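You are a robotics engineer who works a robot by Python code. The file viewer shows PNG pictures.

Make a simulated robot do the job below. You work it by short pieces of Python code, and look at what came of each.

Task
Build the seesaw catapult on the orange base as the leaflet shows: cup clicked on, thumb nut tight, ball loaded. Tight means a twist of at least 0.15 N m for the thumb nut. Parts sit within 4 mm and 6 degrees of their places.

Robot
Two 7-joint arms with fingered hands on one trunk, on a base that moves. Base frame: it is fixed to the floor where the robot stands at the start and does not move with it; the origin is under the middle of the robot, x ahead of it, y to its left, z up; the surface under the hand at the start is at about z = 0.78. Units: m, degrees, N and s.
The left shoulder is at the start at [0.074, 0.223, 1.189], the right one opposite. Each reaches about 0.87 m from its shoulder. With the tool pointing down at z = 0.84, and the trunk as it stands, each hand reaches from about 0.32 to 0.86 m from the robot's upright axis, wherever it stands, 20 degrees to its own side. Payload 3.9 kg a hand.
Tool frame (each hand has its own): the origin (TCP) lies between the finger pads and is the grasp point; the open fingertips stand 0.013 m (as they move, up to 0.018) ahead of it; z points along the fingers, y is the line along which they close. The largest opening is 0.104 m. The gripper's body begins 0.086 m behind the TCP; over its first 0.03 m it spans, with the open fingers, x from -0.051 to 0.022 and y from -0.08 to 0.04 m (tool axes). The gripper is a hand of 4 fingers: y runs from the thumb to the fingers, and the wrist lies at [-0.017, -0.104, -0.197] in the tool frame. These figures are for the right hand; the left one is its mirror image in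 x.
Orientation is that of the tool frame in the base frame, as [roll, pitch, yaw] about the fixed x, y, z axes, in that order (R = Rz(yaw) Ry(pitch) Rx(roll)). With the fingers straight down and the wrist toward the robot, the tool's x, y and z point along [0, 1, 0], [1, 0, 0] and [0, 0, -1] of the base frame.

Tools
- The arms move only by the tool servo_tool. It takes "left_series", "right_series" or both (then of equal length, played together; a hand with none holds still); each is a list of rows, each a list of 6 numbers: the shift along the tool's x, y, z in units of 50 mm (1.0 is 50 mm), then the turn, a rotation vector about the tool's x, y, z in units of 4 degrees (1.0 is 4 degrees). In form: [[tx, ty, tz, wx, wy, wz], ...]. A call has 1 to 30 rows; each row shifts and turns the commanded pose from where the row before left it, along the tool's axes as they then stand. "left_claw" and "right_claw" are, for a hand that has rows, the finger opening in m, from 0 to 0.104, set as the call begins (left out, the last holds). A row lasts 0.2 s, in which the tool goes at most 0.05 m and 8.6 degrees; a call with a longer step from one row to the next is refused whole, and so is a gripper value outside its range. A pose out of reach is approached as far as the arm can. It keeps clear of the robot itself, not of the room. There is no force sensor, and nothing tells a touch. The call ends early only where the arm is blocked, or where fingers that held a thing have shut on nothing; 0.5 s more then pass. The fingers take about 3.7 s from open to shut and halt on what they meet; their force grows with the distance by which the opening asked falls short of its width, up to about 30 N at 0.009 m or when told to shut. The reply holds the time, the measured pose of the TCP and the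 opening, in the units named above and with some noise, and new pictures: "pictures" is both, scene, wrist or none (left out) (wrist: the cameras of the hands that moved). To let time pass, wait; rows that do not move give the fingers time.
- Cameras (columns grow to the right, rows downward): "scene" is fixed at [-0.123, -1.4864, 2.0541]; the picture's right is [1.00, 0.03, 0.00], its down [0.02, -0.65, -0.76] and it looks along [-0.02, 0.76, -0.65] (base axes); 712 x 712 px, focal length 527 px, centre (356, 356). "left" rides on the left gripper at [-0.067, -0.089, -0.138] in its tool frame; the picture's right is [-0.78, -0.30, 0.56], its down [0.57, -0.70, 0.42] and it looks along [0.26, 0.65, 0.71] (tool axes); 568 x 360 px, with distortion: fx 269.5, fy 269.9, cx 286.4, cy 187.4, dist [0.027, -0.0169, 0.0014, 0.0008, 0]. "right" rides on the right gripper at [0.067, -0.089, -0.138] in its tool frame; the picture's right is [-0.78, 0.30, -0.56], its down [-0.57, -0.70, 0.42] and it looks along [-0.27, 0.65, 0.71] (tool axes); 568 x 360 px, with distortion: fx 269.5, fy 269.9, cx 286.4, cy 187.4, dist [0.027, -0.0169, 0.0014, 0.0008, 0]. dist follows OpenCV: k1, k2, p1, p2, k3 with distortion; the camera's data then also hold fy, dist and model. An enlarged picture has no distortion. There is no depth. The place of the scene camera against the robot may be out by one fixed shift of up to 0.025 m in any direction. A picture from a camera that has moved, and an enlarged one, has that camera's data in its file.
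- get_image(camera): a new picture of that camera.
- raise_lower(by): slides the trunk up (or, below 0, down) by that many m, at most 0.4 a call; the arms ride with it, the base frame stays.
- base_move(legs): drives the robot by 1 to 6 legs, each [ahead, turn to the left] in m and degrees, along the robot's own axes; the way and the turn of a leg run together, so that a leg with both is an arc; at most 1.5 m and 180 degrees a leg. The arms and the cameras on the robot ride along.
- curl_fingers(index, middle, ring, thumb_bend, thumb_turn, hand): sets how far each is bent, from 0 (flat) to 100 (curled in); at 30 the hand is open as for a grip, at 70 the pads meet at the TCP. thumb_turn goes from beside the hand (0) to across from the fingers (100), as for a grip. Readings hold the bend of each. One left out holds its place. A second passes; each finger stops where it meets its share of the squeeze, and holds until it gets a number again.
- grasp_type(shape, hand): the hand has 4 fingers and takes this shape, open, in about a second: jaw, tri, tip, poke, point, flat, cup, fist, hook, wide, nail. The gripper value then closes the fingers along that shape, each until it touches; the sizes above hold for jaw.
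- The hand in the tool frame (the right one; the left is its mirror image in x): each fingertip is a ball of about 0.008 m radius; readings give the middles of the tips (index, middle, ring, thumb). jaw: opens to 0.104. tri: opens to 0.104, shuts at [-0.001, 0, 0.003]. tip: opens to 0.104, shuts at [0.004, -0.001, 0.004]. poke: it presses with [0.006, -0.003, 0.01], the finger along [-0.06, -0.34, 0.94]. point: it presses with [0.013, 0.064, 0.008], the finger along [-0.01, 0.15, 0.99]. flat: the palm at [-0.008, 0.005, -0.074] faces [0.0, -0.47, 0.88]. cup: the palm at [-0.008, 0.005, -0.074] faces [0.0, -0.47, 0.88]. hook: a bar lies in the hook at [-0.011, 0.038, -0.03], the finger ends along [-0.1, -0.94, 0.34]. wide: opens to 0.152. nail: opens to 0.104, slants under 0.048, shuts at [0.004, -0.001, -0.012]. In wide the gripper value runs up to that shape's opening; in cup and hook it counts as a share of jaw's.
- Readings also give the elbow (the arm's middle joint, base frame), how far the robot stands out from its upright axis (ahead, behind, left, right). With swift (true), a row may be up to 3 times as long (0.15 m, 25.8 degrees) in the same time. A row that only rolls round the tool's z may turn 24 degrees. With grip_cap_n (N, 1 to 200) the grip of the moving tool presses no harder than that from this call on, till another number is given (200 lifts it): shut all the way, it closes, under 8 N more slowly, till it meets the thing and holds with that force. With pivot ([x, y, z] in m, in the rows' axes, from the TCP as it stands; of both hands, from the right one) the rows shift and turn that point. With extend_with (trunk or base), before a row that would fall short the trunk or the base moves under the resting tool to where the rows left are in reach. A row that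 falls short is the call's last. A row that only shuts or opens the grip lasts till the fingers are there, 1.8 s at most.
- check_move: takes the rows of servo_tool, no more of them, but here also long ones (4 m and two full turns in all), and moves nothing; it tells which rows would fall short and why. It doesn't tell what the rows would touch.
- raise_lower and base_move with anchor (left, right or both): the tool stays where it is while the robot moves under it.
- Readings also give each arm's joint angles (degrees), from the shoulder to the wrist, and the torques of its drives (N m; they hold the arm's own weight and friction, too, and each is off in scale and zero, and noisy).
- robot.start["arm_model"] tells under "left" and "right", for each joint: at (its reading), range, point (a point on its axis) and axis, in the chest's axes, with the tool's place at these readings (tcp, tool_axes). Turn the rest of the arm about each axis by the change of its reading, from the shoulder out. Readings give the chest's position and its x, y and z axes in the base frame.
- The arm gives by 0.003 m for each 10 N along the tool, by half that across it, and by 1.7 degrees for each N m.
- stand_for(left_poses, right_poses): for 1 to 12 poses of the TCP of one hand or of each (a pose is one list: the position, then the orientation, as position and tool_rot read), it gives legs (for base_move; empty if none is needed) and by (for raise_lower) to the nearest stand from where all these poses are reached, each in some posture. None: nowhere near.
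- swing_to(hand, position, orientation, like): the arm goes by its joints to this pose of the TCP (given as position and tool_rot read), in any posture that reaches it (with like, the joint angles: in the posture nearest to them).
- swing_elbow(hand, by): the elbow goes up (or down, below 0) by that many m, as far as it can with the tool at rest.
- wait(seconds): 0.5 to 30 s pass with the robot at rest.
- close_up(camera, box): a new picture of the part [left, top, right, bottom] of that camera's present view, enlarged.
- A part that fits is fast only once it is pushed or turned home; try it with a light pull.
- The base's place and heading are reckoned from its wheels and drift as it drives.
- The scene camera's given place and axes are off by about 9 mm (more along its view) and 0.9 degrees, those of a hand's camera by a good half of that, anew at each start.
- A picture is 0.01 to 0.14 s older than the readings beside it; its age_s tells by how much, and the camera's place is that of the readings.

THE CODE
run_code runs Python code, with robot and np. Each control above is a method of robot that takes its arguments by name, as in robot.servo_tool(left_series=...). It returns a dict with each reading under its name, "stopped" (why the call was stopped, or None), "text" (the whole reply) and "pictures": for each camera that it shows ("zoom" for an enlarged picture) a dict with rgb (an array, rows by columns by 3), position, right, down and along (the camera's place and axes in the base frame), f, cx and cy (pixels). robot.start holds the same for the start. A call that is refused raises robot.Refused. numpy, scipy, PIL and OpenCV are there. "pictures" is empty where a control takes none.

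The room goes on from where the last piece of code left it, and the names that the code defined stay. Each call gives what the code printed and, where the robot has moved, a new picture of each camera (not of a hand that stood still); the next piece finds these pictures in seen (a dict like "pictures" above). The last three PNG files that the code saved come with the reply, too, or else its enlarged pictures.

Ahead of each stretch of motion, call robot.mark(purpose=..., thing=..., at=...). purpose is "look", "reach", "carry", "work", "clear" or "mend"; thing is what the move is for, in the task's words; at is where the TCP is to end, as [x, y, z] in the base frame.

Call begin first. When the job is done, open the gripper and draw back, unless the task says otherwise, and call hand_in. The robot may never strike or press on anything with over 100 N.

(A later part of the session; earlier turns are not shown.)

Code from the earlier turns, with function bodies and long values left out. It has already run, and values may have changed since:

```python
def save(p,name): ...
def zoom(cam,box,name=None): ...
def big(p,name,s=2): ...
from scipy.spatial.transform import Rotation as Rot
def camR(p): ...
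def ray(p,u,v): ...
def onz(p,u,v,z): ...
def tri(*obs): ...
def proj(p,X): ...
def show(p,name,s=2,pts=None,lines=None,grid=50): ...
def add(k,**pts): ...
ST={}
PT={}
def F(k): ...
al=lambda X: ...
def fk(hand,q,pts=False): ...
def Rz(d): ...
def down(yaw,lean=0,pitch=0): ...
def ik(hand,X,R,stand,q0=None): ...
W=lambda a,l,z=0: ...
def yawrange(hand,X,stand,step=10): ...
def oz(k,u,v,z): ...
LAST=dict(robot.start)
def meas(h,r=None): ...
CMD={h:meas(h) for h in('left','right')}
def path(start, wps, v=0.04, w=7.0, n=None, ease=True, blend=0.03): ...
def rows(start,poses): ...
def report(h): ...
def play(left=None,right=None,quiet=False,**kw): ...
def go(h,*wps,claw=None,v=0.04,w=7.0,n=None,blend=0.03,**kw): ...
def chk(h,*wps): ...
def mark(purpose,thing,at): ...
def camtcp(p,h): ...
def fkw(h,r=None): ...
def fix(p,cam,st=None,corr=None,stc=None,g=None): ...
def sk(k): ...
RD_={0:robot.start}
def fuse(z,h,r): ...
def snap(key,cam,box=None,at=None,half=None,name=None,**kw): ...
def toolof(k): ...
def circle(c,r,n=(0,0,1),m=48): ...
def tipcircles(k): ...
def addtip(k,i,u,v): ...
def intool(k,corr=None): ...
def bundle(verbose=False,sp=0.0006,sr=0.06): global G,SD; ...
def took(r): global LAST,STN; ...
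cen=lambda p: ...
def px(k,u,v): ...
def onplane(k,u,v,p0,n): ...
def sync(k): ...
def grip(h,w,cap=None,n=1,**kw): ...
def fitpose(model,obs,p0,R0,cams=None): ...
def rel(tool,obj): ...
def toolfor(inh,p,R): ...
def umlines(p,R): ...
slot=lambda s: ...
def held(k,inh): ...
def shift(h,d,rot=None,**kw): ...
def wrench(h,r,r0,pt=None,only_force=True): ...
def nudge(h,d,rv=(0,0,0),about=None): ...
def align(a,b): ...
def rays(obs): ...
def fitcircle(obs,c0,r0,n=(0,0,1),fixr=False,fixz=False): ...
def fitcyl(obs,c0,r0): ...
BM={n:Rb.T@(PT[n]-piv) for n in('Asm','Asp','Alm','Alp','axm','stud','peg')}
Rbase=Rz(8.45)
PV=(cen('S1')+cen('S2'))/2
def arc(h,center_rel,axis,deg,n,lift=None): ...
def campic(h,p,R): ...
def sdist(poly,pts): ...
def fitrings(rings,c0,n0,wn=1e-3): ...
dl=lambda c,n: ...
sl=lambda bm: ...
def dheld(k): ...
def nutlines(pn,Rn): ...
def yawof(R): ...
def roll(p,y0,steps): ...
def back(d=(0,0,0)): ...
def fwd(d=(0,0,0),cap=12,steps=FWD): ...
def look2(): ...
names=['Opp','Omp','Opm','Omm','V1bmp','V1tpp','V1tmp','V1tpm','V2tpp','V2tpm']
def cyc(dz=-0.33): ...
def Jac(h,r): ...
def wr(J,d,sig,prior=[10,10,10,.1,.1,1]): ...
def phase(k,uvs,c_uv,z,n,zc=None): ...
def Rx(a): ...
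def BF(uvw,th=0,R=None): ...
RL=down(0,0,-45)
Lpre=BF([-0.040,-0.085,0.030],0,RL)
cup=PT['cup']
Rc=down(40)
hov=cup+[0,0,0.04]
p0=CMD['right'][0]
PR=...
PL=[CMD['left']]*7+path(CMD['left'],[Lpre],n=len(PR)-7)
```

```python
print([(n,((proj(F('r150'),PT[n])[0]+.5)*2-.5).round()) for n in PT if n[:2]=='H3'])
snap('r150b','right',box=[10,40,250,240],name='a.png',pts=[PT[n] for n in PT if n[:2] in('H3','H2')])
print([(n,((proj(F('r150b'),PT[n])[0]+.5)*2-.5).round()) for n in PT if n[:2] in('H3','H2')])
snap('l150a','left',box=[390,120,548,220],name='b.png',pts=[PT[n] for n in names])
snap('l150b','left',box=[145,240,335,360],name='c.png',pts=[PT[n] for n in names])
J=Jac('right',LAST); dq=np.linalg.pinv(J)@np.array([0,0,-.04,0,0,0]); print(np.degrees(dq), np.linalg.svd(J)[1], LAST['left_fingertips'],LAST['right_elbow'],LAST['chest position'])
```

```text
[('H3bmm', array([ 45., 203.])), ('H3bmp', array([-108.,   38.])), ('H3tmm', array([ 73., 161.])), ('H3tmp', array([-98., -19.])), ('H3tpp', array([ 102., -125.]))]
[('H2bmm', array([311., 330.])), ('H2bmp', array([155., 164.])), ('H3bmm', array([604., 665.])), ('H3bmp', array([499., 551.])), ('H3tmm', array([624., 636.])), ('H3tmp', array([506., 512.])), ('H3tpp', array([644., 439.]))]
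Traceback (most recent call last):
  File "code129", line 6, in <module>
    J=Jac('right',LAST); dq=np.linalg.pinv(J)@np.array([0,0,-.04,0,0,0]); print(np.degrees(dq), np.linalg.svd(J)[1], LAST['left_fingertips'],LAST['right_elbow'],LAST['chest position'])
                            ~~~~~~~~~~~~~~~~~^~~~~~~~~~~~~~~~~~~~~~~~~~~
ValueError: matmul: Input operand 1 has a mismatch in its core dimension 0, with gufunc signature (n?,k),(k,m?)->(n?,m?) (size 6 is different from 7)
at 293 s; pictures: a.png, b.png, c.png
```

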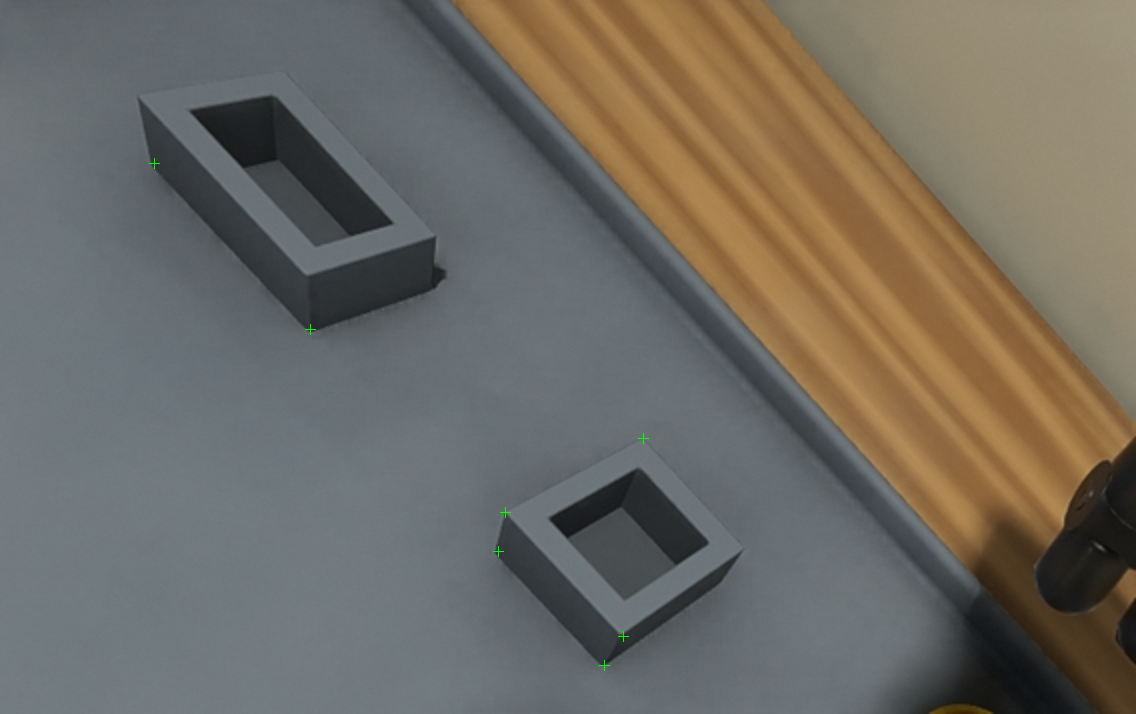

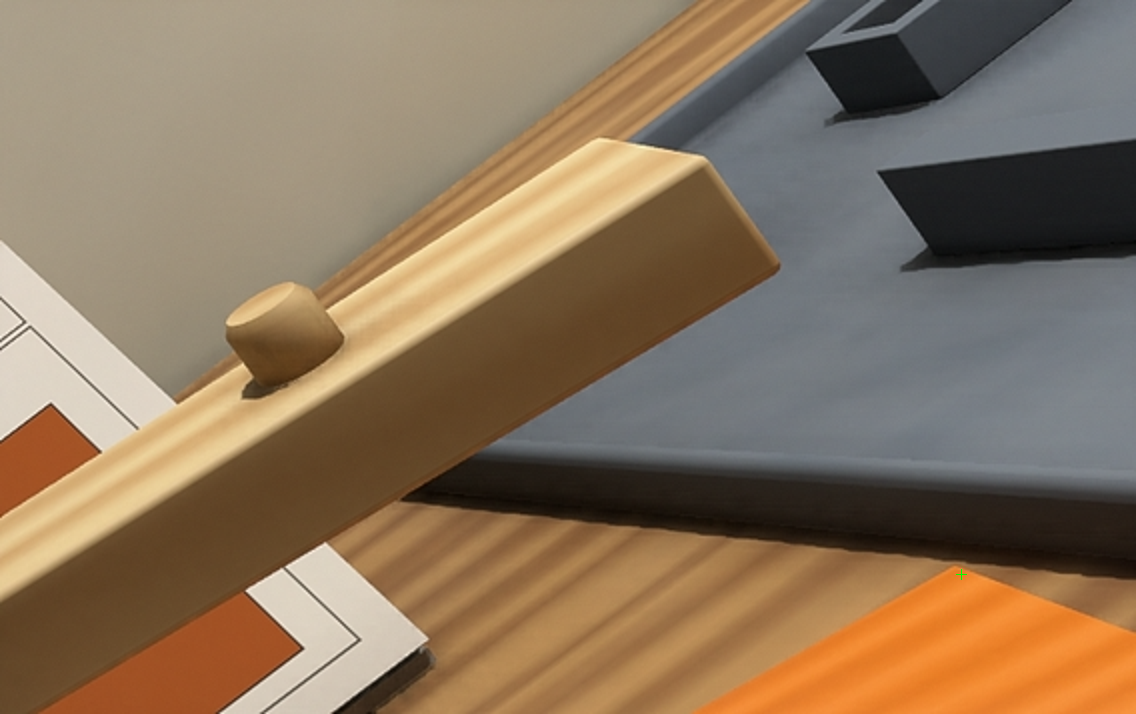

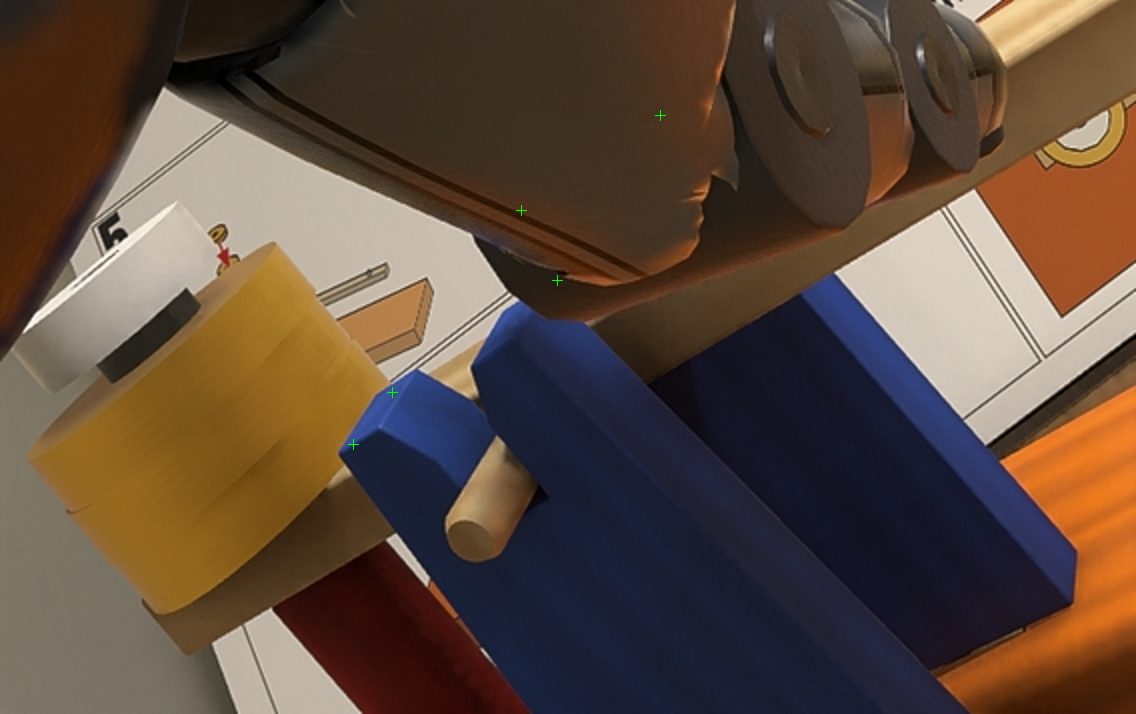

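```python
J=Jac('right',LAST).T; dq=np.linalg.pinv(J)@np.array([0,0,-.04,0,0,0]); print(np.degrees(dq), np.linalg.svd(J)[1], LAST['left_fingertips'],LAST['right_elbow'],LAST['chest position'])
add('r150b',H2bmm=(310,331),H2bmp=(154,166),H3bmm=(603,665),H3bmp=(498,552),H3tmm=(622,635),H3tmp=(505,512),H3tpp=(643,440))
add('l150a',Opm=(957,567)); bundle()
outer=[(401,330),(447,184),(520,128),(600,110),(700,137),(790,222),(839,375),(815,495),(740,574),(650,601)]
inner=[(422,330),(605,131),(819,375),(645,577),(475,190)]
floor=[(530,184),(600,196),(728,360),(700,530),(660,575),(480,190)]
low=[(333,375),(345,460),(412,570),(553,629),(346,297),(385,230),(480,614),(362,500)]
def cfit(k,L,z):
    X=np.array([oz(k,*uv,z) for uv in L])[:,:2]; A=np.c_[2*X,np.ones(len(X))]; s=np.linalg.lstsq(A,(X**2).sum(1),rcond=None)[0]; r=np.sqrt(s[2]+s[:2]@s[:2]); return s[:2].round(4),round(r*1000,2),((np.linalg.norm(X-s[:2],axis=1)-r)*1000).round(2)
print('outer',cfit('r150z',outer,.8022),'inner',cfit('r150z',inner,.8022))
for z in (.794,.792,.790,.788): print(z,'floor',cfit('r150z',floor,z),'low',cfit('r150z',low,z))
print(PT['cup'])
BM['Almb']=np.array([-0.0098,-0.21,-0.0069]); BM['Asmb']=np.array([-0.0098,0.0877,-0.0069]); BM['nut']=np.array([0,0.062,0.0511])
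pb,Rb=fitpose(BM,{'l150a':dict(Alm=(706,157),Alp=(601,138),Almb=(781,267),peg=(260,303)),'l150b':dict(axm=(468,540),Asm=(142,602),Asmb=(190,656),nut=(82,280))},PV,Rbase)
print(Rbase.T@(pb-PV)*1000, Rot.from_matrix(Rbase.T@Rb).as_euler('xyz',degrees=True))
print(Rbase.T@(toolof('l150a')[0]-PV)*1000, Rbase.T@(pb+Rb@[0,-.085,0]-PV)*1000)
```

```text
[ -7.0567  -4.6175   0.3912  -4.0928 -11.019    6.1899  12.0171] [1.9335 1.6935 1.3231 0.3453 0.1712 0.0366] [[-0.0082, 0.0112, 0.0039], [0.0111, 0.0102, 0.0034], [0.0303, 0.0115, 0.0008], [0.0007, -0.0116, 0.0033]] [0.5714, -0.1579, 1.2498] [0.0883, 0.0393, 1.1881]
left mm [-5.5  0.7 -0.1] deg [-0.51  0.24  0.41] sd [0.4 0.4 0.5] [0.06 0.06 0.04]
right mm [ 3.7 -0.   6.3] deg [ 0.35 -0.36  0.79] sd [0.3 0.3 0.4] [0.05 0.04 0.04]
scene mm [-4.  11.5  1. ] deg [-0.12  0.02  0.48] sd [2.5 2.3 1.6] [0.05 0.06 0.05]
G [-2.4837  0.3368] -0.36418082233881044 cost 204.6 656
l1a rms 1.9 max 4.4 peg
r17b rms 2.0 max 3.9 H1bmm
r28 rms 2.8 max 4.6 H3bmm
s2 rms 1.4 max 4.2 Asp
('right', 84) [ 0.07 -0.59  0.05] [0.03 0.   0.01]
('right', 144) [ 0.29 -0.14 -0.01] [ 0.01  0.01 -0.02]
('right', 150) [ 0.33 -0.03 -0.31] [0.   0.01 0.02]
outer (array([0.8825, 0.075 ]), np.float64(15.26), array([-0.06,  0.11, -0.02,  0.03, -0.  , -0.1 , -0.03,  0.17, -0.01, -0.07])) inner (array([0.8825, 0.075 ]), np.float64(13.8), array([ 0.01,  0.06, -0.03,  0.02, -0.07]))
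0.794 floor (array([0.8809, 0.0749]), np.float64(13.47), array([-0.08,  0.13, -0.05, -0.03,  0.05, -0.01])) low (array([0.8809, 0.0749]), np.float64(14.69), array([-0.04, -0.01,  0.07, -0.04,  0.03,  0.01,  0.02, -0.04]))
0.792 floor (array([0.882, 0.075]), np.float64(13.62), array([-0.08,  0.13, -0.06, -0.03,  0.05, -0.01])) low (array([0.8821, 0.075 ]), np.float64(14.85), array([-0.04, -0.01,  0.07, -0.04,  0.03,  0.01,  0.02, -0.04]))
0.79 floor (array([0.8832, 0.0751]), np.float64(13.77), array([-0.08,  0.13, -0.06, -0.03,  0.05, -0.01])) low (array([0.8832, 0.0751]), np.float64(15.01), array([-0.04, -0.01,  0.07, -0.04,  0.03,  0.01,  0.02, -0.04]))
0.788 floor (array([0.8843, 0.0752]), np.float64(13.91), array([-0.08,  0.13, -0.06, -0.03,  0.05, -0.01])) low (array([0.8843, 0.0752]), np.float64(15.17), array([-0.05, -0.01,  0.07, -0.04,  0.03,  0.01,  0.02, -0.04]))
[0.8821 0.0751 0.8024]
fit [0.4539 0.5538 0.8955] rpy [-0.25 -2.29  5.13] res [-1.1 -2.  -6.4 -4.6  7.3  5.1 -3.1  2.2  4.2  2.2 -2.5  1.6  0.2  3.5  1.3 -9.4]
[-4.6882 -1.5168  2.7827] [-0.2533 -2.291  -3.3247]
[-41.5809 -84.8028  30.0842] [ -9.6328 -86.372    3.1583]
at 293 s; pictures: none, as the robot has not moved
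```

```python
sync('r150b'); sync('l150a')
cup=np.array([0.8825,0.075,0.8022]); tgt=cup+[0,0,-0.001]
mark('reach','cup',tgt)
PR=path(CMD['right'],[(tgt,Rc)],n=6)
PL=path(CMD['left'],[BF([-0.027,-0.085,0.0145],0,RL),BF([-0.0122,-0.085,0.014],0,RL)],n=6,blend=0.005)
r=play(left=PL,right=PR,right_claw=0.038)
snap('r151','right',box=[110,170,410,360],name='a.png',pts=[PT[n] for n in PT if n[:2] in('H3','B2') or n in('cup','ball')])
snap('l151a','left',box=[280,110,568,292],name='b.png',pts=[PT[n] for n in names])
snap('l151b','left',box=[120,215,350,360],name='c.png',pts=[PT[n] for n in names])
tp,tR=toolof('r151'); print(tR.T@(cup-tp)*1000, Rbase.T@(toolof('l151a')[0]-PV)*1000)
```

```text
[151] t=294.9 left p=[0.4579 0.4709 0.9063] err_mm=[-0.8  0.8 -0.4] err_deg=[-0.01  0.1  -0.15] open=0.0057 stop=None
    q=[-0.8, 12.9, -25.9, 116.5, 31.3, -29.3, -18.3] tau=[8.18, -2.05, 1.7, 8.67, -0.5, 1.16, 0.02]
[151] t=294.9 right p=[0.8837 0.0758 0.8012] err_mm=[1.2 0.8 0. ] err_deg=[0.08 0.06 0.4 ] open=0.039 stop=None
    q=[66.5, 88.2, -114.6, 84.5, 67.5, -4.9, 47.9] tau=[11.86, 7.42, 6.02, -3.75, -0.34, 0.63, 0.05]
[-0.5843 -1.3686 -1.5597] [-12.4942 -84.8888  13.4074]
at 295 s; pictures: scene, right, left, a.png, b.png, c.png
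```

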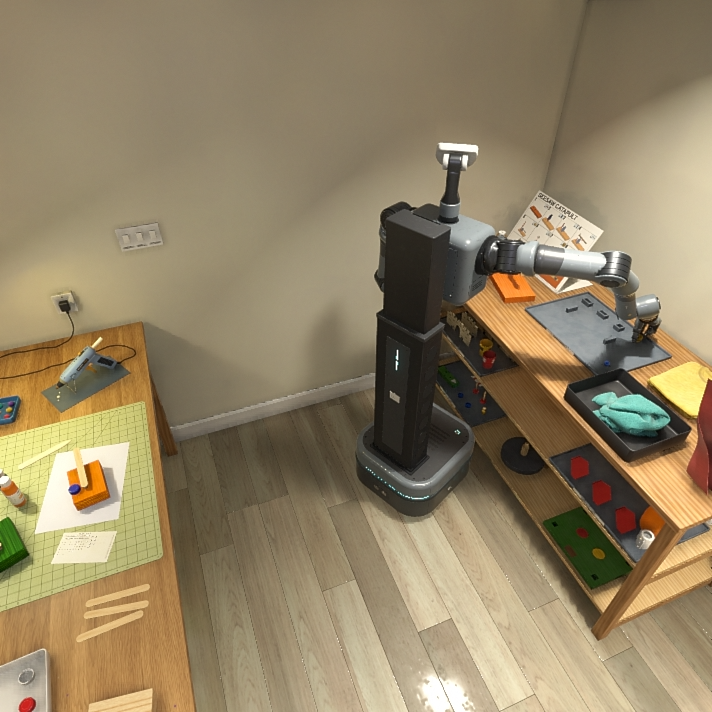

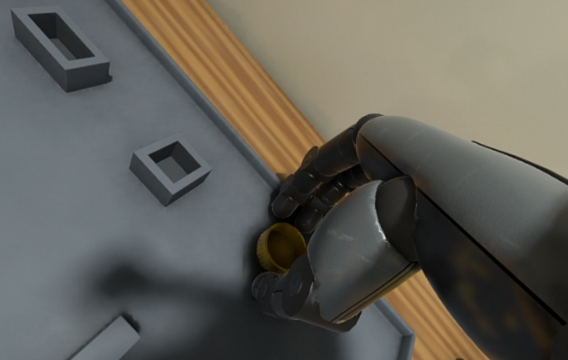

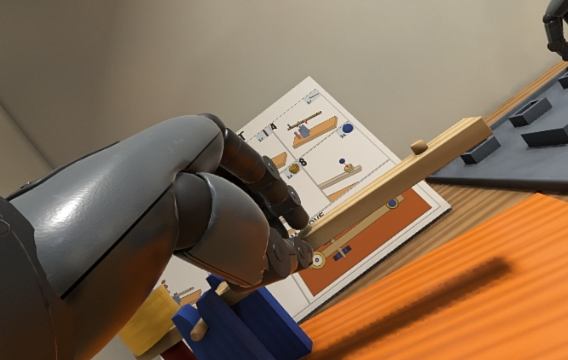

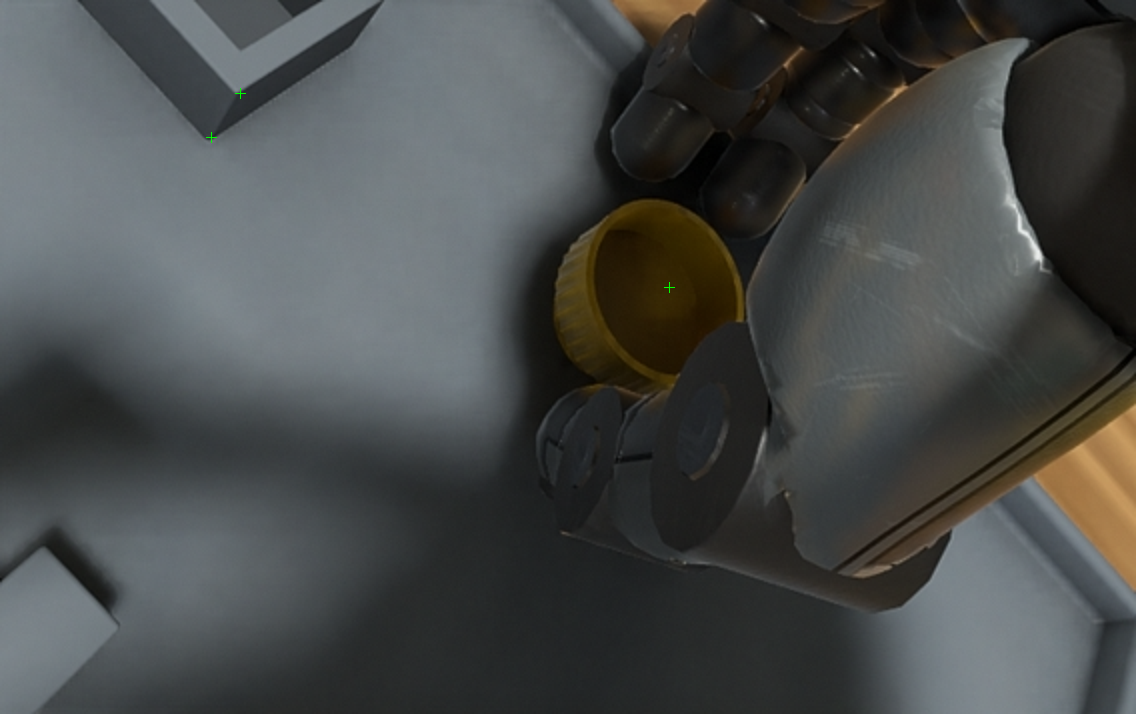

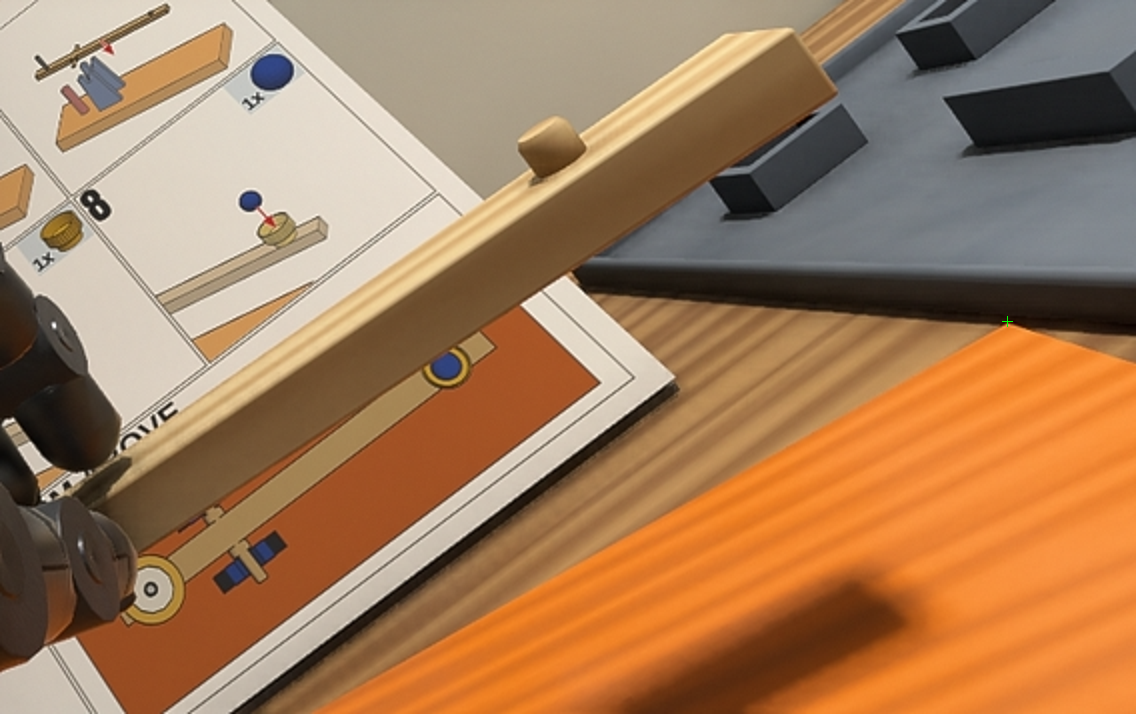

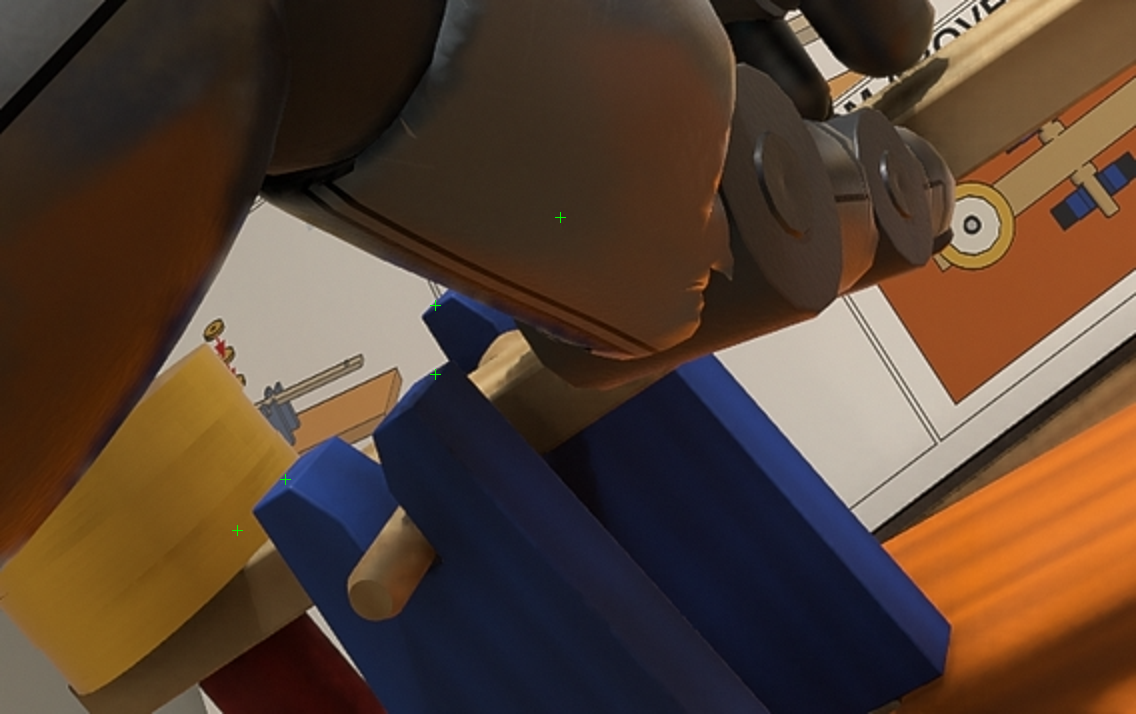

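```python
add('l151a',Opm=(1008,323)); bundle(); print(ST.get(('left',150)),ST.get(('left',151)))
pb,Rb=fitpose(BM,{'l151a':dict(Alm=(793,28),Alp=(722,34),Almb=(838,93),peg=(538,130)),'l151b':dict(axm=(372,599),Asm=(68,688))},PV,Rbase)
print(Rbase.T@(pb-PV)*1000, Rot.from_matrix(Rbase.T@Rb).as_euler('xyz',degrees=True))
print(Rbase.T@(toolof('l151a')[0]-PV)*1000, Rbase.T@(pb+Rb@[0,-.085,0]-PV)*1000)
snap('s151','scene',box=[460,230,580,350],name='b.png',pts=[PT[n] for n in ('Opm','Omm')]+[pb+Rb@BM[n] for n in('Alm','Alp','peg')])
r=grip('right',0.0,cap=14)
snap('r152z','right',box=[240,214,336,274],name='a.png')
```

```text
left mm [-5.5  0.7 -0.1] deg [-0.51  0.24  0.4 ] sd [0.4 0.4 0.5] [0.06 0.06 0.04]
right mm [ 3.7 -0.   6.3] deg [ 0.35 -0.36  0.79] sd [0.3 0.3 0.4] [0.05 0.04 0.04]
scene mm [-4.  11.5  1. ] deg [-0.12  0.02  0.48] sd [2.5 2.3 1.6] [0.05 0.06 0.05]
G [-2.4968  0.3661] -0.36537053746995074 cost 204.7 658
l1a rms 1.9 max 4.5 peg
r17b rms 2.0 max 3.9 H1bmm
r28 rms 2.8 max 4.6 H3bmm
s2 rms 1.4 max 4.2 Asp
('right', 84) [ 0.07 -0.59  0.04] [0.03 0.   0.01]
('right', 144) [ 0.29 -0.14 -0.02] [ 0.01  0.01 -0.02]
('right', 150) [ 0.33 -0.03 -0.31] [0.   0.01 0.02]
[ 0.0001  0.0006 -0.0002 -0.0004  0.0002  0.0003] [ 0.     -0.0002  0.      0.0001 -0.     -0.0001]
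fit [0.4586 0.5543 0.8949] rpy [-0.36 -1.08  9.56] res [-2.1 -1.1  0.9 -0.9  2.8  2.5 -2.2 -0.2  1.  -0.8 -0.7  0.6]
[ 0.0925 -1.7796  2.2475] [-0.3618 -1.0804  1.1088]
[-12.4462 -85.0013  13.5609] [  1.7271 -86.7622   2.7842]
[152] t=296.6 right p=[0.8838 0.0758 0.8008] err_mm=[ 1.3  0.8 -0.4] err_deg=[0.01 0.14 0.4 ] open=0.0228 stop=None
    q=[66.5, 88.2, -114.7, 84.4, 67.5, -4.9, 47.9] tau=[12.83, 8.05, 5.74, -3.88, -0.16, 0.58, -0.05]
    tips [[0.0081, 0.0182, 0.0039], [-0.0108, 0.0174, 0.0026], [-0.0304, -0.0074, -0.0596], [0.0004, -0.022, 0.0026]]
at 297 s; pictures: scene, right, b.png, a.png
```

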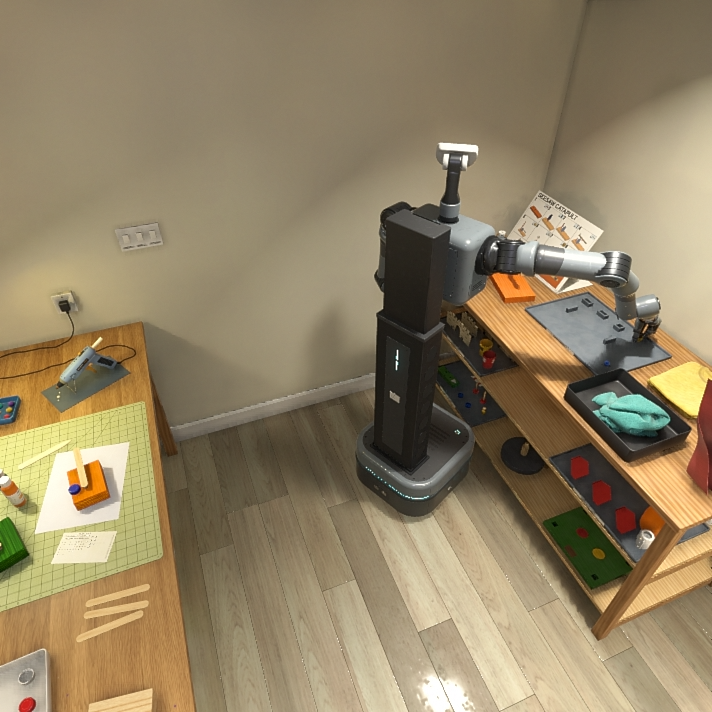

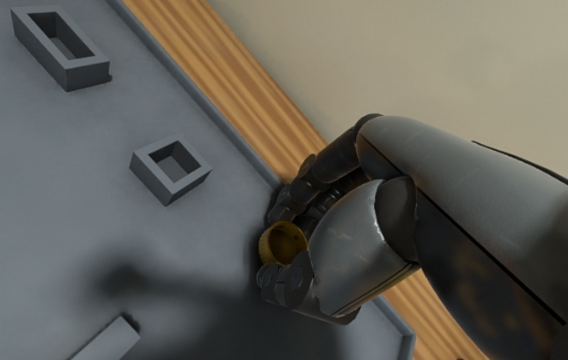

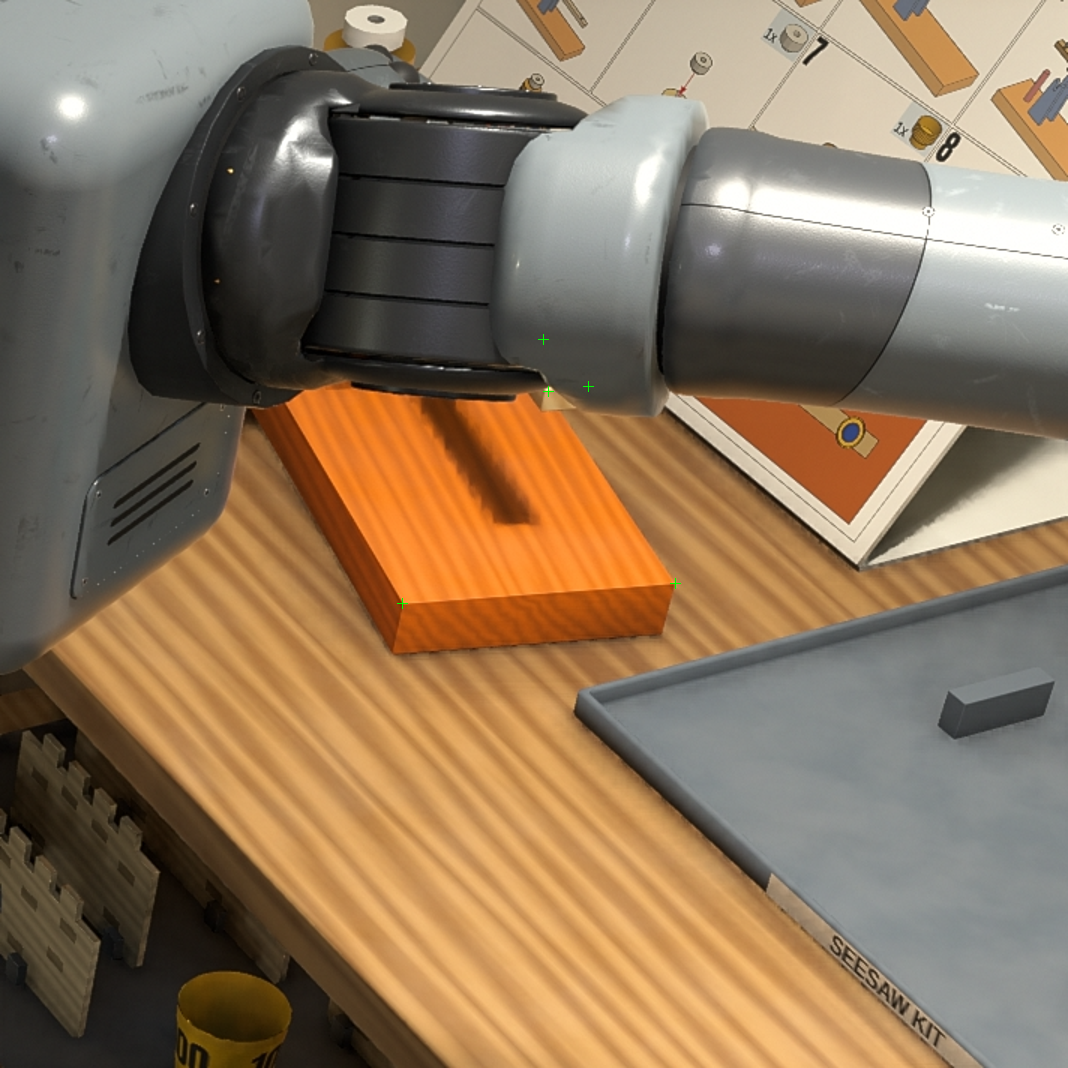

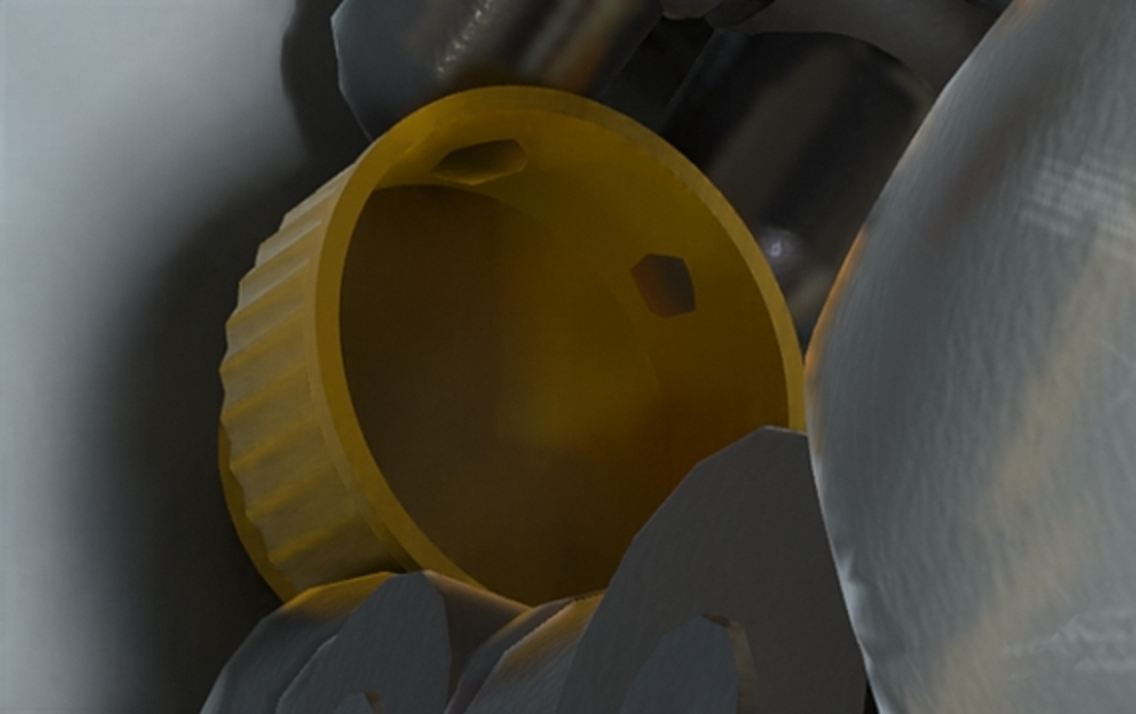

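```python
def cupfit(k,outer,inner,low,floor=None,c0=None,n0=None,extra=[]):
    tp,tR=toolof(k); R_=[(.01526,0,{k:outer}),(.0138,0,{k:inner}),(.0149,-.0109,{k:low})]+([(.0137,-.011,{k:floor})] if floor else [])+extra
    c,n=fitrings(R_,tp if c0 is None else c0,-tR[:,2] if n0 is None else n0); print('in tool',tR.T@(c-tp)*1000,tR.T@n); return c,n,tR.T@(c-tp),tR.T@n
c,n,dc,dn=cupfit('r152z',[(315,300),(357,163),(430,104),(510,85),(600,104),(700,172),(770,270),(803,365),(330,425),(378,518)],[(339,310),(375,190),(510,108),(789,420),(440,552)],[(220,370),(226,322),(240,280),(260,244),(286,215),(222,418),(231,468),(246,515),(268,558)],[(420,184),(480,195),(385,188)])
```

```text
rings [0.8836 0.0754 0.8023] n [-0.0007  0.0278  0.9996] res [-0.08  0.05 -0.05  0.01 -0.01 -0.02 -0.04 -0.02  0.11  0.02  0.01 -0.07  0.15  0.05 -0.   -0.02  0.03  0.03  0.03 -0.02 -0.06 -0.05  0.    0.    0.01 -0.03
 -0.03]
in tool [-0.6034 -0.2541 -2.1236] [ 0.0242  0.0162 -0.9996]
at 297 s; pictures: none, as the robot has not moved
```

```python
PV2=PV+Rbase@np.array([0,-0.0018,0.002])
def BF2(uvw,th=0,R=None):
    Q=Rbase@Rx(th); p=PV2+Q@np.array(uvw,float)
    return p if R is None else (p,Q@R)
lp=Rbase.T@(CMD['left'][0]-PV2); print(lp*1000)
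lp2=lp+[-0.001,0,-0.0022]
TH=21.3
sp=np.array([.3,.7,1,1,1,1,1,1,.7,.3]); ths=TH*np.cumsum(sp)/sp.sum()
PL=[CMD['left']]*2+[BF2(lp2,0,RL)]+[BF2(lp2,t,RL) for t in ths]
def cuptool(c,Q,yaw):
    R=Q@down(yaw); R=align(R@dn,Q[:,2])@R; return c-R@dc,R
Q=Rbase@Rx(21.9)
H=cuptool(BF2([0.002,-.1778,.043],21.9),Q,67); H2=(H[0]+Q[:,2]*0.05+[0.015,-0.005,0],H[1]); print(H[0],np.round(H[1]@dn-Q[:,2],4))
p0=CMD['right'][0]
Rm=Rot.from_matrix([Rc,H[1]]).mean([.5,.5]).as_matrix()
PR=path(CMD['right'],[(p0+[-0.003,0.003,0.075],Rc),(W(.70,-.04,.925),Rm),H2,H],v=0.035,w=6); print(len(PR))
print(robot.check_move(right_series=rows(CMD['right'],PR),left_series=rows(CMD['left'],PL+[PL[-1]]*(len(PR)-len(PL))))['text'])
q=LAST['right_joint angles']
for p_,R_ in PR[::3]+[PR[-1]]:
    q,e=ik('right',p_,R_,(0.088,0.040,48.2,1.188),q); print(q.round(0),round(e,2))
for h,(p_,R_) in (('right',H),('left',PL[-1])):
    sx=1 if h=='right' else -1
    print(h,'cam',(p_+R_@[sx*.067,-.089,-.138]).round(3),'wrist',(p_+R_@[-sx*.017,-.104,-.197]).round(3))
```

```text
[-12.2 -83.2  12. ]
[0.4864 0.3767 0.8665] [-0.  0. -0.]
19
every row is in reach
left fingertips at the last pose, as now bent (base frame): [[0.47, 0.464, 0.876], [0.467, 0.482, 0.882], [0.463, 0.498, 0.892], [0.451, 0.475, 0.864]]
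right fingertips at the last pose, as now bent (base frame): [[0.482, 0.396, 0.868], [0.5, 0.391, 0.866], [0.516, 0.341, 0.911], [0.479, 0.358, 0.854]]
[ 46.  92. -84.  88.  73. -15.  35.] 0.01
[ 32. 100. -62. 102.  72. -23.  36.] 0.0
[ 15. 102. -44. 115.  54. -22.  53.] 0.0
[  5.  97. -32. 125.  41. -27.  62.] 0.0
[ 14.  89. -42. 131.  25. -29.  69.] 0.0
[ 36.  83. -69. 130.  -0. -26.  88.] 0.0
[ 28.  66. -65. 122.  -4. -29.  80.] 0.0
[ 26.  65. -63. 122.  -3. -30.  77.] 0.0
right cam [0.409 0.258 0.973] wrist [0.49  0.203 1.007]
left cam [0.31  0.374 0.882] wrist [0.248 0.433 0.941]
at 297 s; pictures: scene
```

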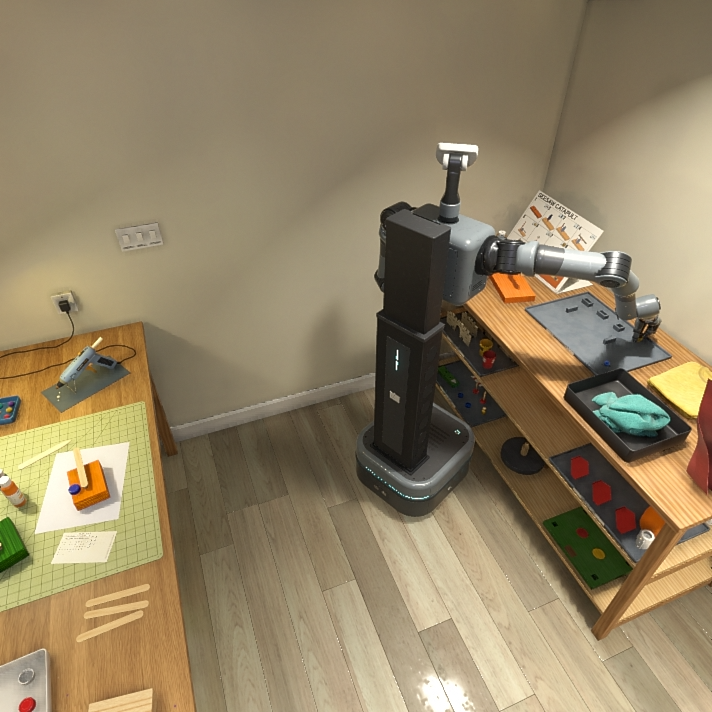

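```python
mark('work','arm',PL[-1][0])
L0=dict(LAST)
r=play(left=PL[2:]); print(r['left_fingertips'])
snap('l153a','left',box=[280,80,568,262],name='a.png',pts=[PT[n] for n in names])
snap('l153b','left',box=[120,215,350,360],name='b.png',pts=[PT[n] for n in names])
snap('s153','scene',box=[460,230,580,350],name='c.png',pts=[PT[n] for n in ('Opm','Omm')])
```

```text
[153] t=299.2 left p=[0.4574 0.4709 0.8741] err_mm=[ 0.  -1.2  0.5] err_deg=[0.2  0.03 0.05] open=0.0068 stop=None
    q=[-2.8, 13.6, -31.2, 112.5, 18.9, -20.4, -29.9] tau=[7.22, -1.41, 1.65, 8.15, -0.64, 0.71, 0.06]
[[-0.0082, 0.0112, 0.0039], [0.0111, 0.0111, 0.0042], [0.0303, 0.0115, 0.0008], [0.0007, -0.0116, 0.0033]]
at 299 s; pictures: scene, left, a.png, b.png, c.png
```

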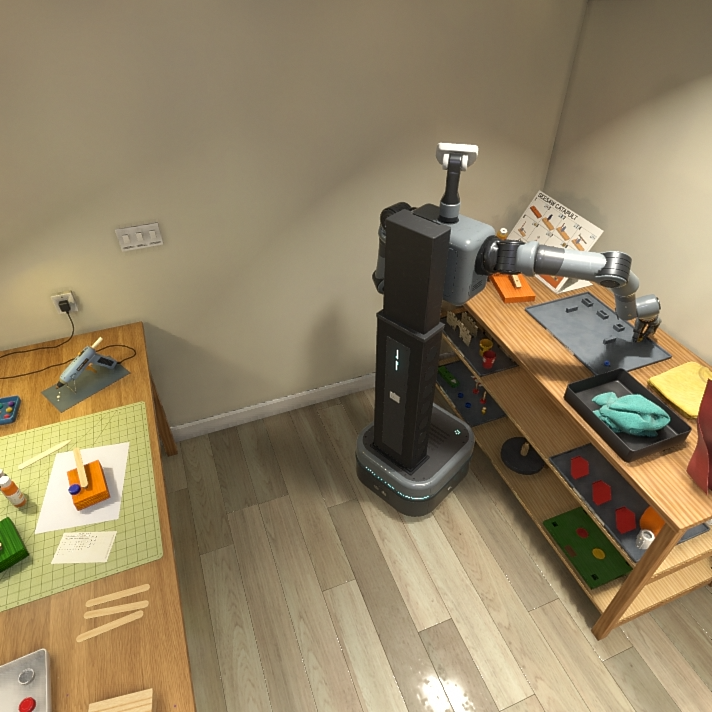

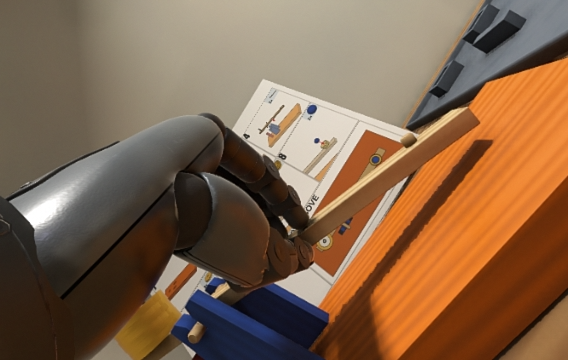

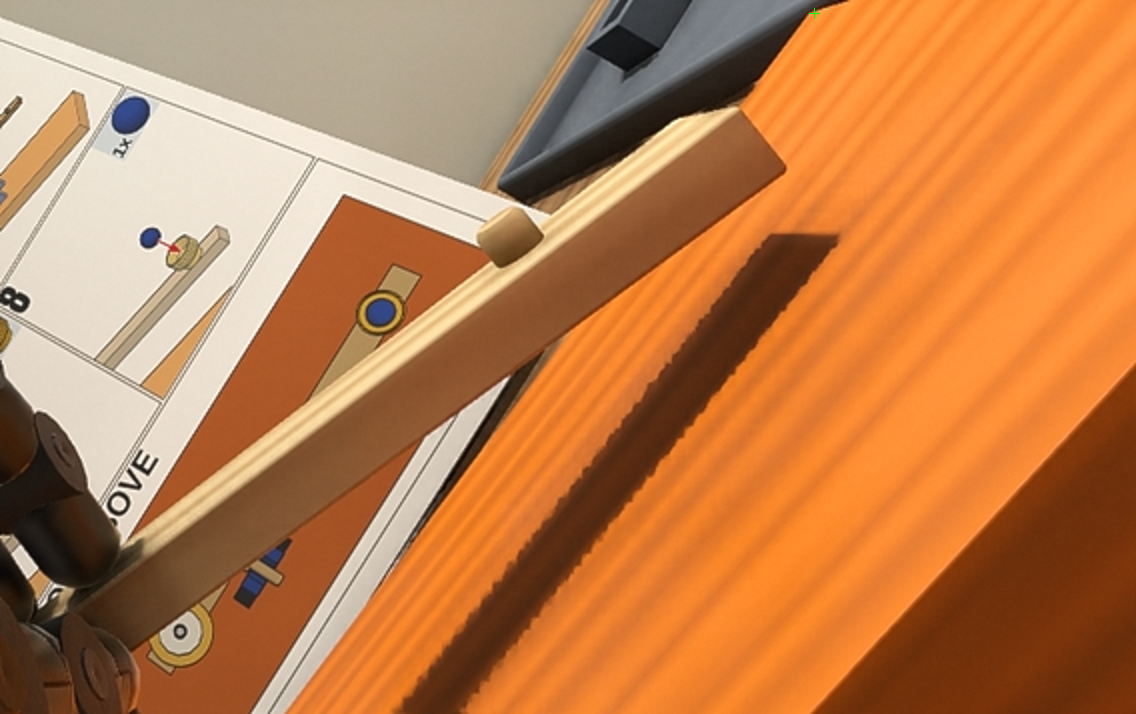

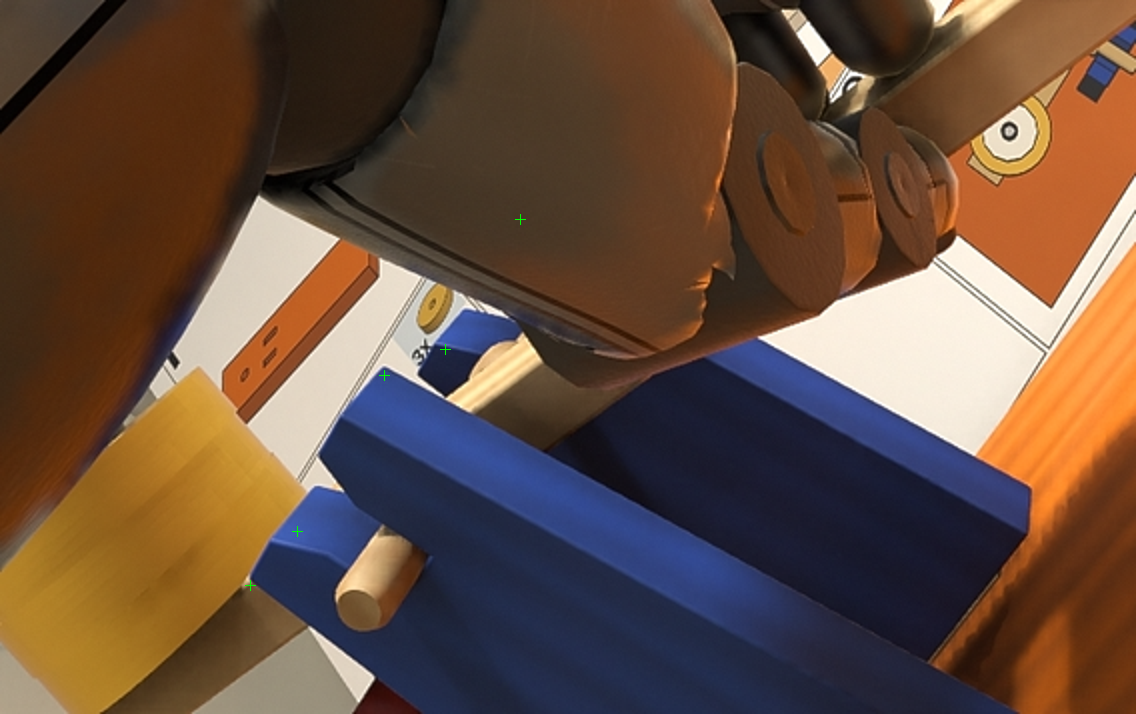

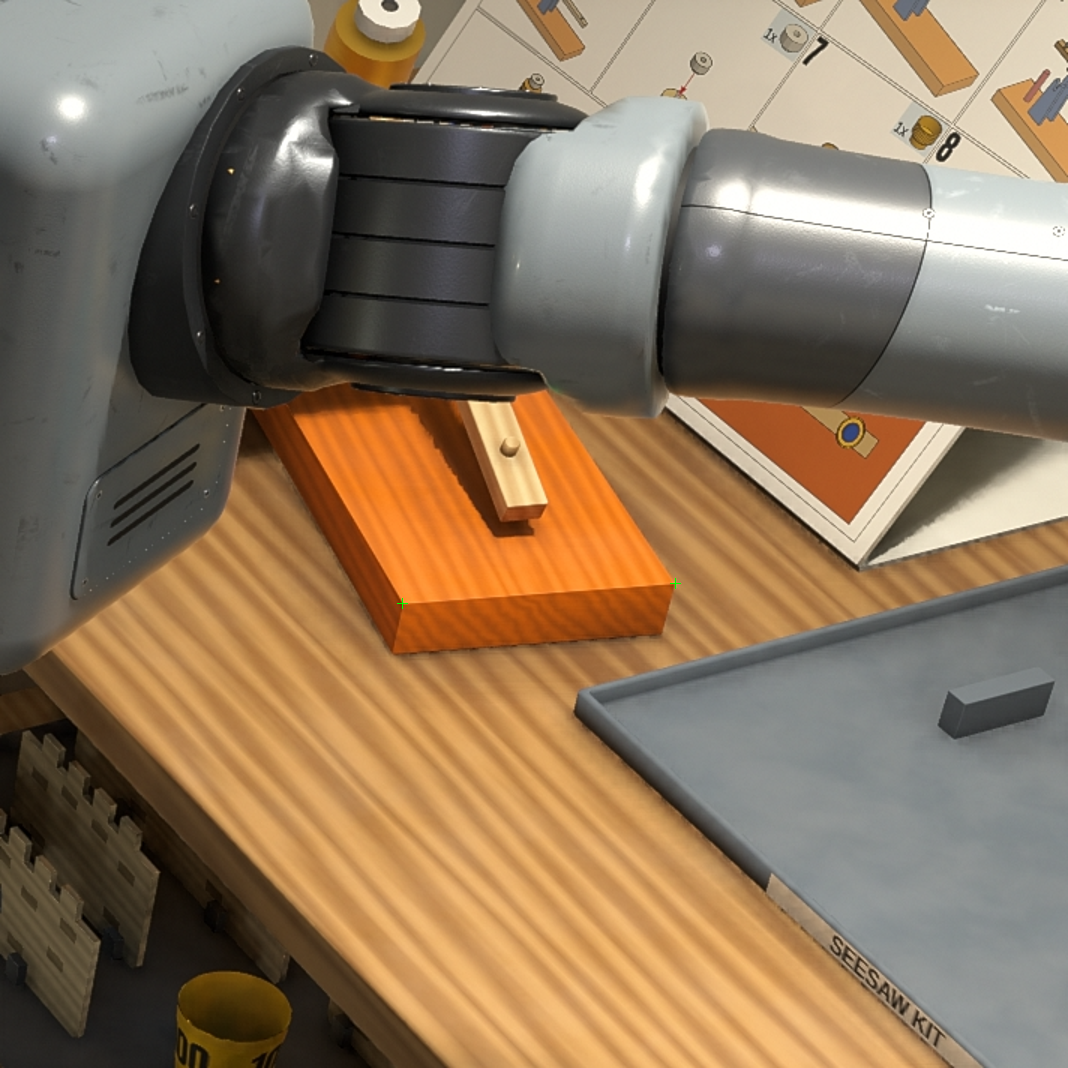

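```python
add('l153a',Opm=(813,12)); add('s153',Omm=(402,604),Opm=(674,584)); bundle()
pb,Rb=fitpose(BM,{'l153a':dict(Alm=(738,108),Alp=(678,119),Almb=(787,170),peg=(495,223)),'l153b':dict(axm=(359,610)),'s153':dict(Alm=(506,507),Alp=(547,503),peg=(511,442))},PV,Rbase@Rx(20))
print(Rbase.T@(pb-PV)*1000, Rot.from_matrix(Rbase.T@Rb).as_euler('xyz',degrees=True), (pb+Rb@BM['Almb']))
print(Rb.T@(toolof('l153a')[0]-pb)*1000)
```

```text
left mm [-5.4  0.7 -0.2] deg [-0.51  0.24  0.4 ] sd [0.4 0.4 0.4] [0.05 0.06 0.04]
right mm [ 3.7 -0.   6.2] deg [ 0.35 -0.36  0.78] sd [0.3 0.3 0.4] [0.04 0.04 0.04]
scene mm [-3.5 11.   1. ] deg [-0.12  0.    0.48] sd [2.4 2.2 1.6] [0.04 0.05 0.05]
G [-2.4326  0.2931] -0.3610342908647983 cost 205.9 664
l1a rms 1.9 max 4.5 peg
r17b rms 2.0 max 3.9 H1bmm
r28 rms 2.8 max 4.6 H3bmm
s2 rms 1.4 max 4.2 Asp
('right', 84) [ 0.07 -0.59  0.05] [0.03 0.   0.01]
('right', 144) [ 0.29 -0.14 -0.01] [ 0.01  0.01 -0.02]
('right', 150) [ 0.32 -0.04 -0.32] [0.   0.01 0.02]
fit [0.4572 0.5562 0.8942] rpy [18.49 -0.25  9.64] res [-0.6 -1.7 -1.1  0.2  5.3  2.4 -3.1 -0.   0.1 -0.   2.7 -1.3  0.5 -1.6  1.1 -1.5]
[-0.9907  0.3084  1.5369] [18.4855 -0.2477  1.1904] [0.4809 0.3604 0.8211]
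[-13.5064 -85.7175   7.8839]
at 299 s; pictures: none, as the robot has not moved
```

```python
Q=Rbase@Rz(1.2)@Rx(21.9); pg=pb+Q@BM['peg']; print(pg)
H=cuptool(pg+Q[:,2]*0.030,Q,66); H2=(H[0]+Q[:,2]*0.05+[0.015,-0.005,0],H[1])
PR=path(CMD['right'],[(p0+[-0.003,0.003,0.075],Rc),(W(.70,-.04,.925),Rm),H2,H],v=0.035,w=6)
PL=path(CMD['left'],[(CMD['left'][0]-Q[:,2]*0.0060,CMD['left'][1])],n=5)
mark('carry','cup',cuptool(pg+Q[:,2]*0.012,Q,66)[0])
r=play(left=PL,right=PR); print(wrench('left',r,RD_[153]))
snap('l154a','left',box=[280,80,568,262],name='a.png',pts=[PT[n] for n in names])
snap('r154','right',box=[130,190,400,360],name='b.png',pts=[PT[n] for n in names]+[pg])
snap('r154z','right',box=[240,214,336,274],name='c.png')
```

```text
[0.4855 0.3892 0.8389]
[154] t=303.6 left p=[0.4587 0.4735 0.8709] err_mm=[ 1.7 -0.8  2.9] err_deg=[ 0.23 -0.15 -0.02] open=0.0071 stop=None
    q=[-2.7, 14.1, -31.3, 111.7, 19.4, -19.3, -30.1] tau=[6.1, -0.48, 1.86, 6.55, -0.6, 0.34, 0.04]
[154] t=303.6 right p=[0.4858 0.378  0.8624] err_mm=[-0.9 -1.4 -2.6] err_deg=[-0.15  0.11  0.03] open=0.022 stop=None
    q=[50.1, 71.3, -89.2, 118.5, -21.3, -26.1, 110.0] tau=[12.05, 5.21, 7.8, 2.48, -0.43, 0.14, 0.06]
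[-0.86 -1.13  2.49]
at 304 s; pictures: scene, right, left, a.png, b.png, c.png
```

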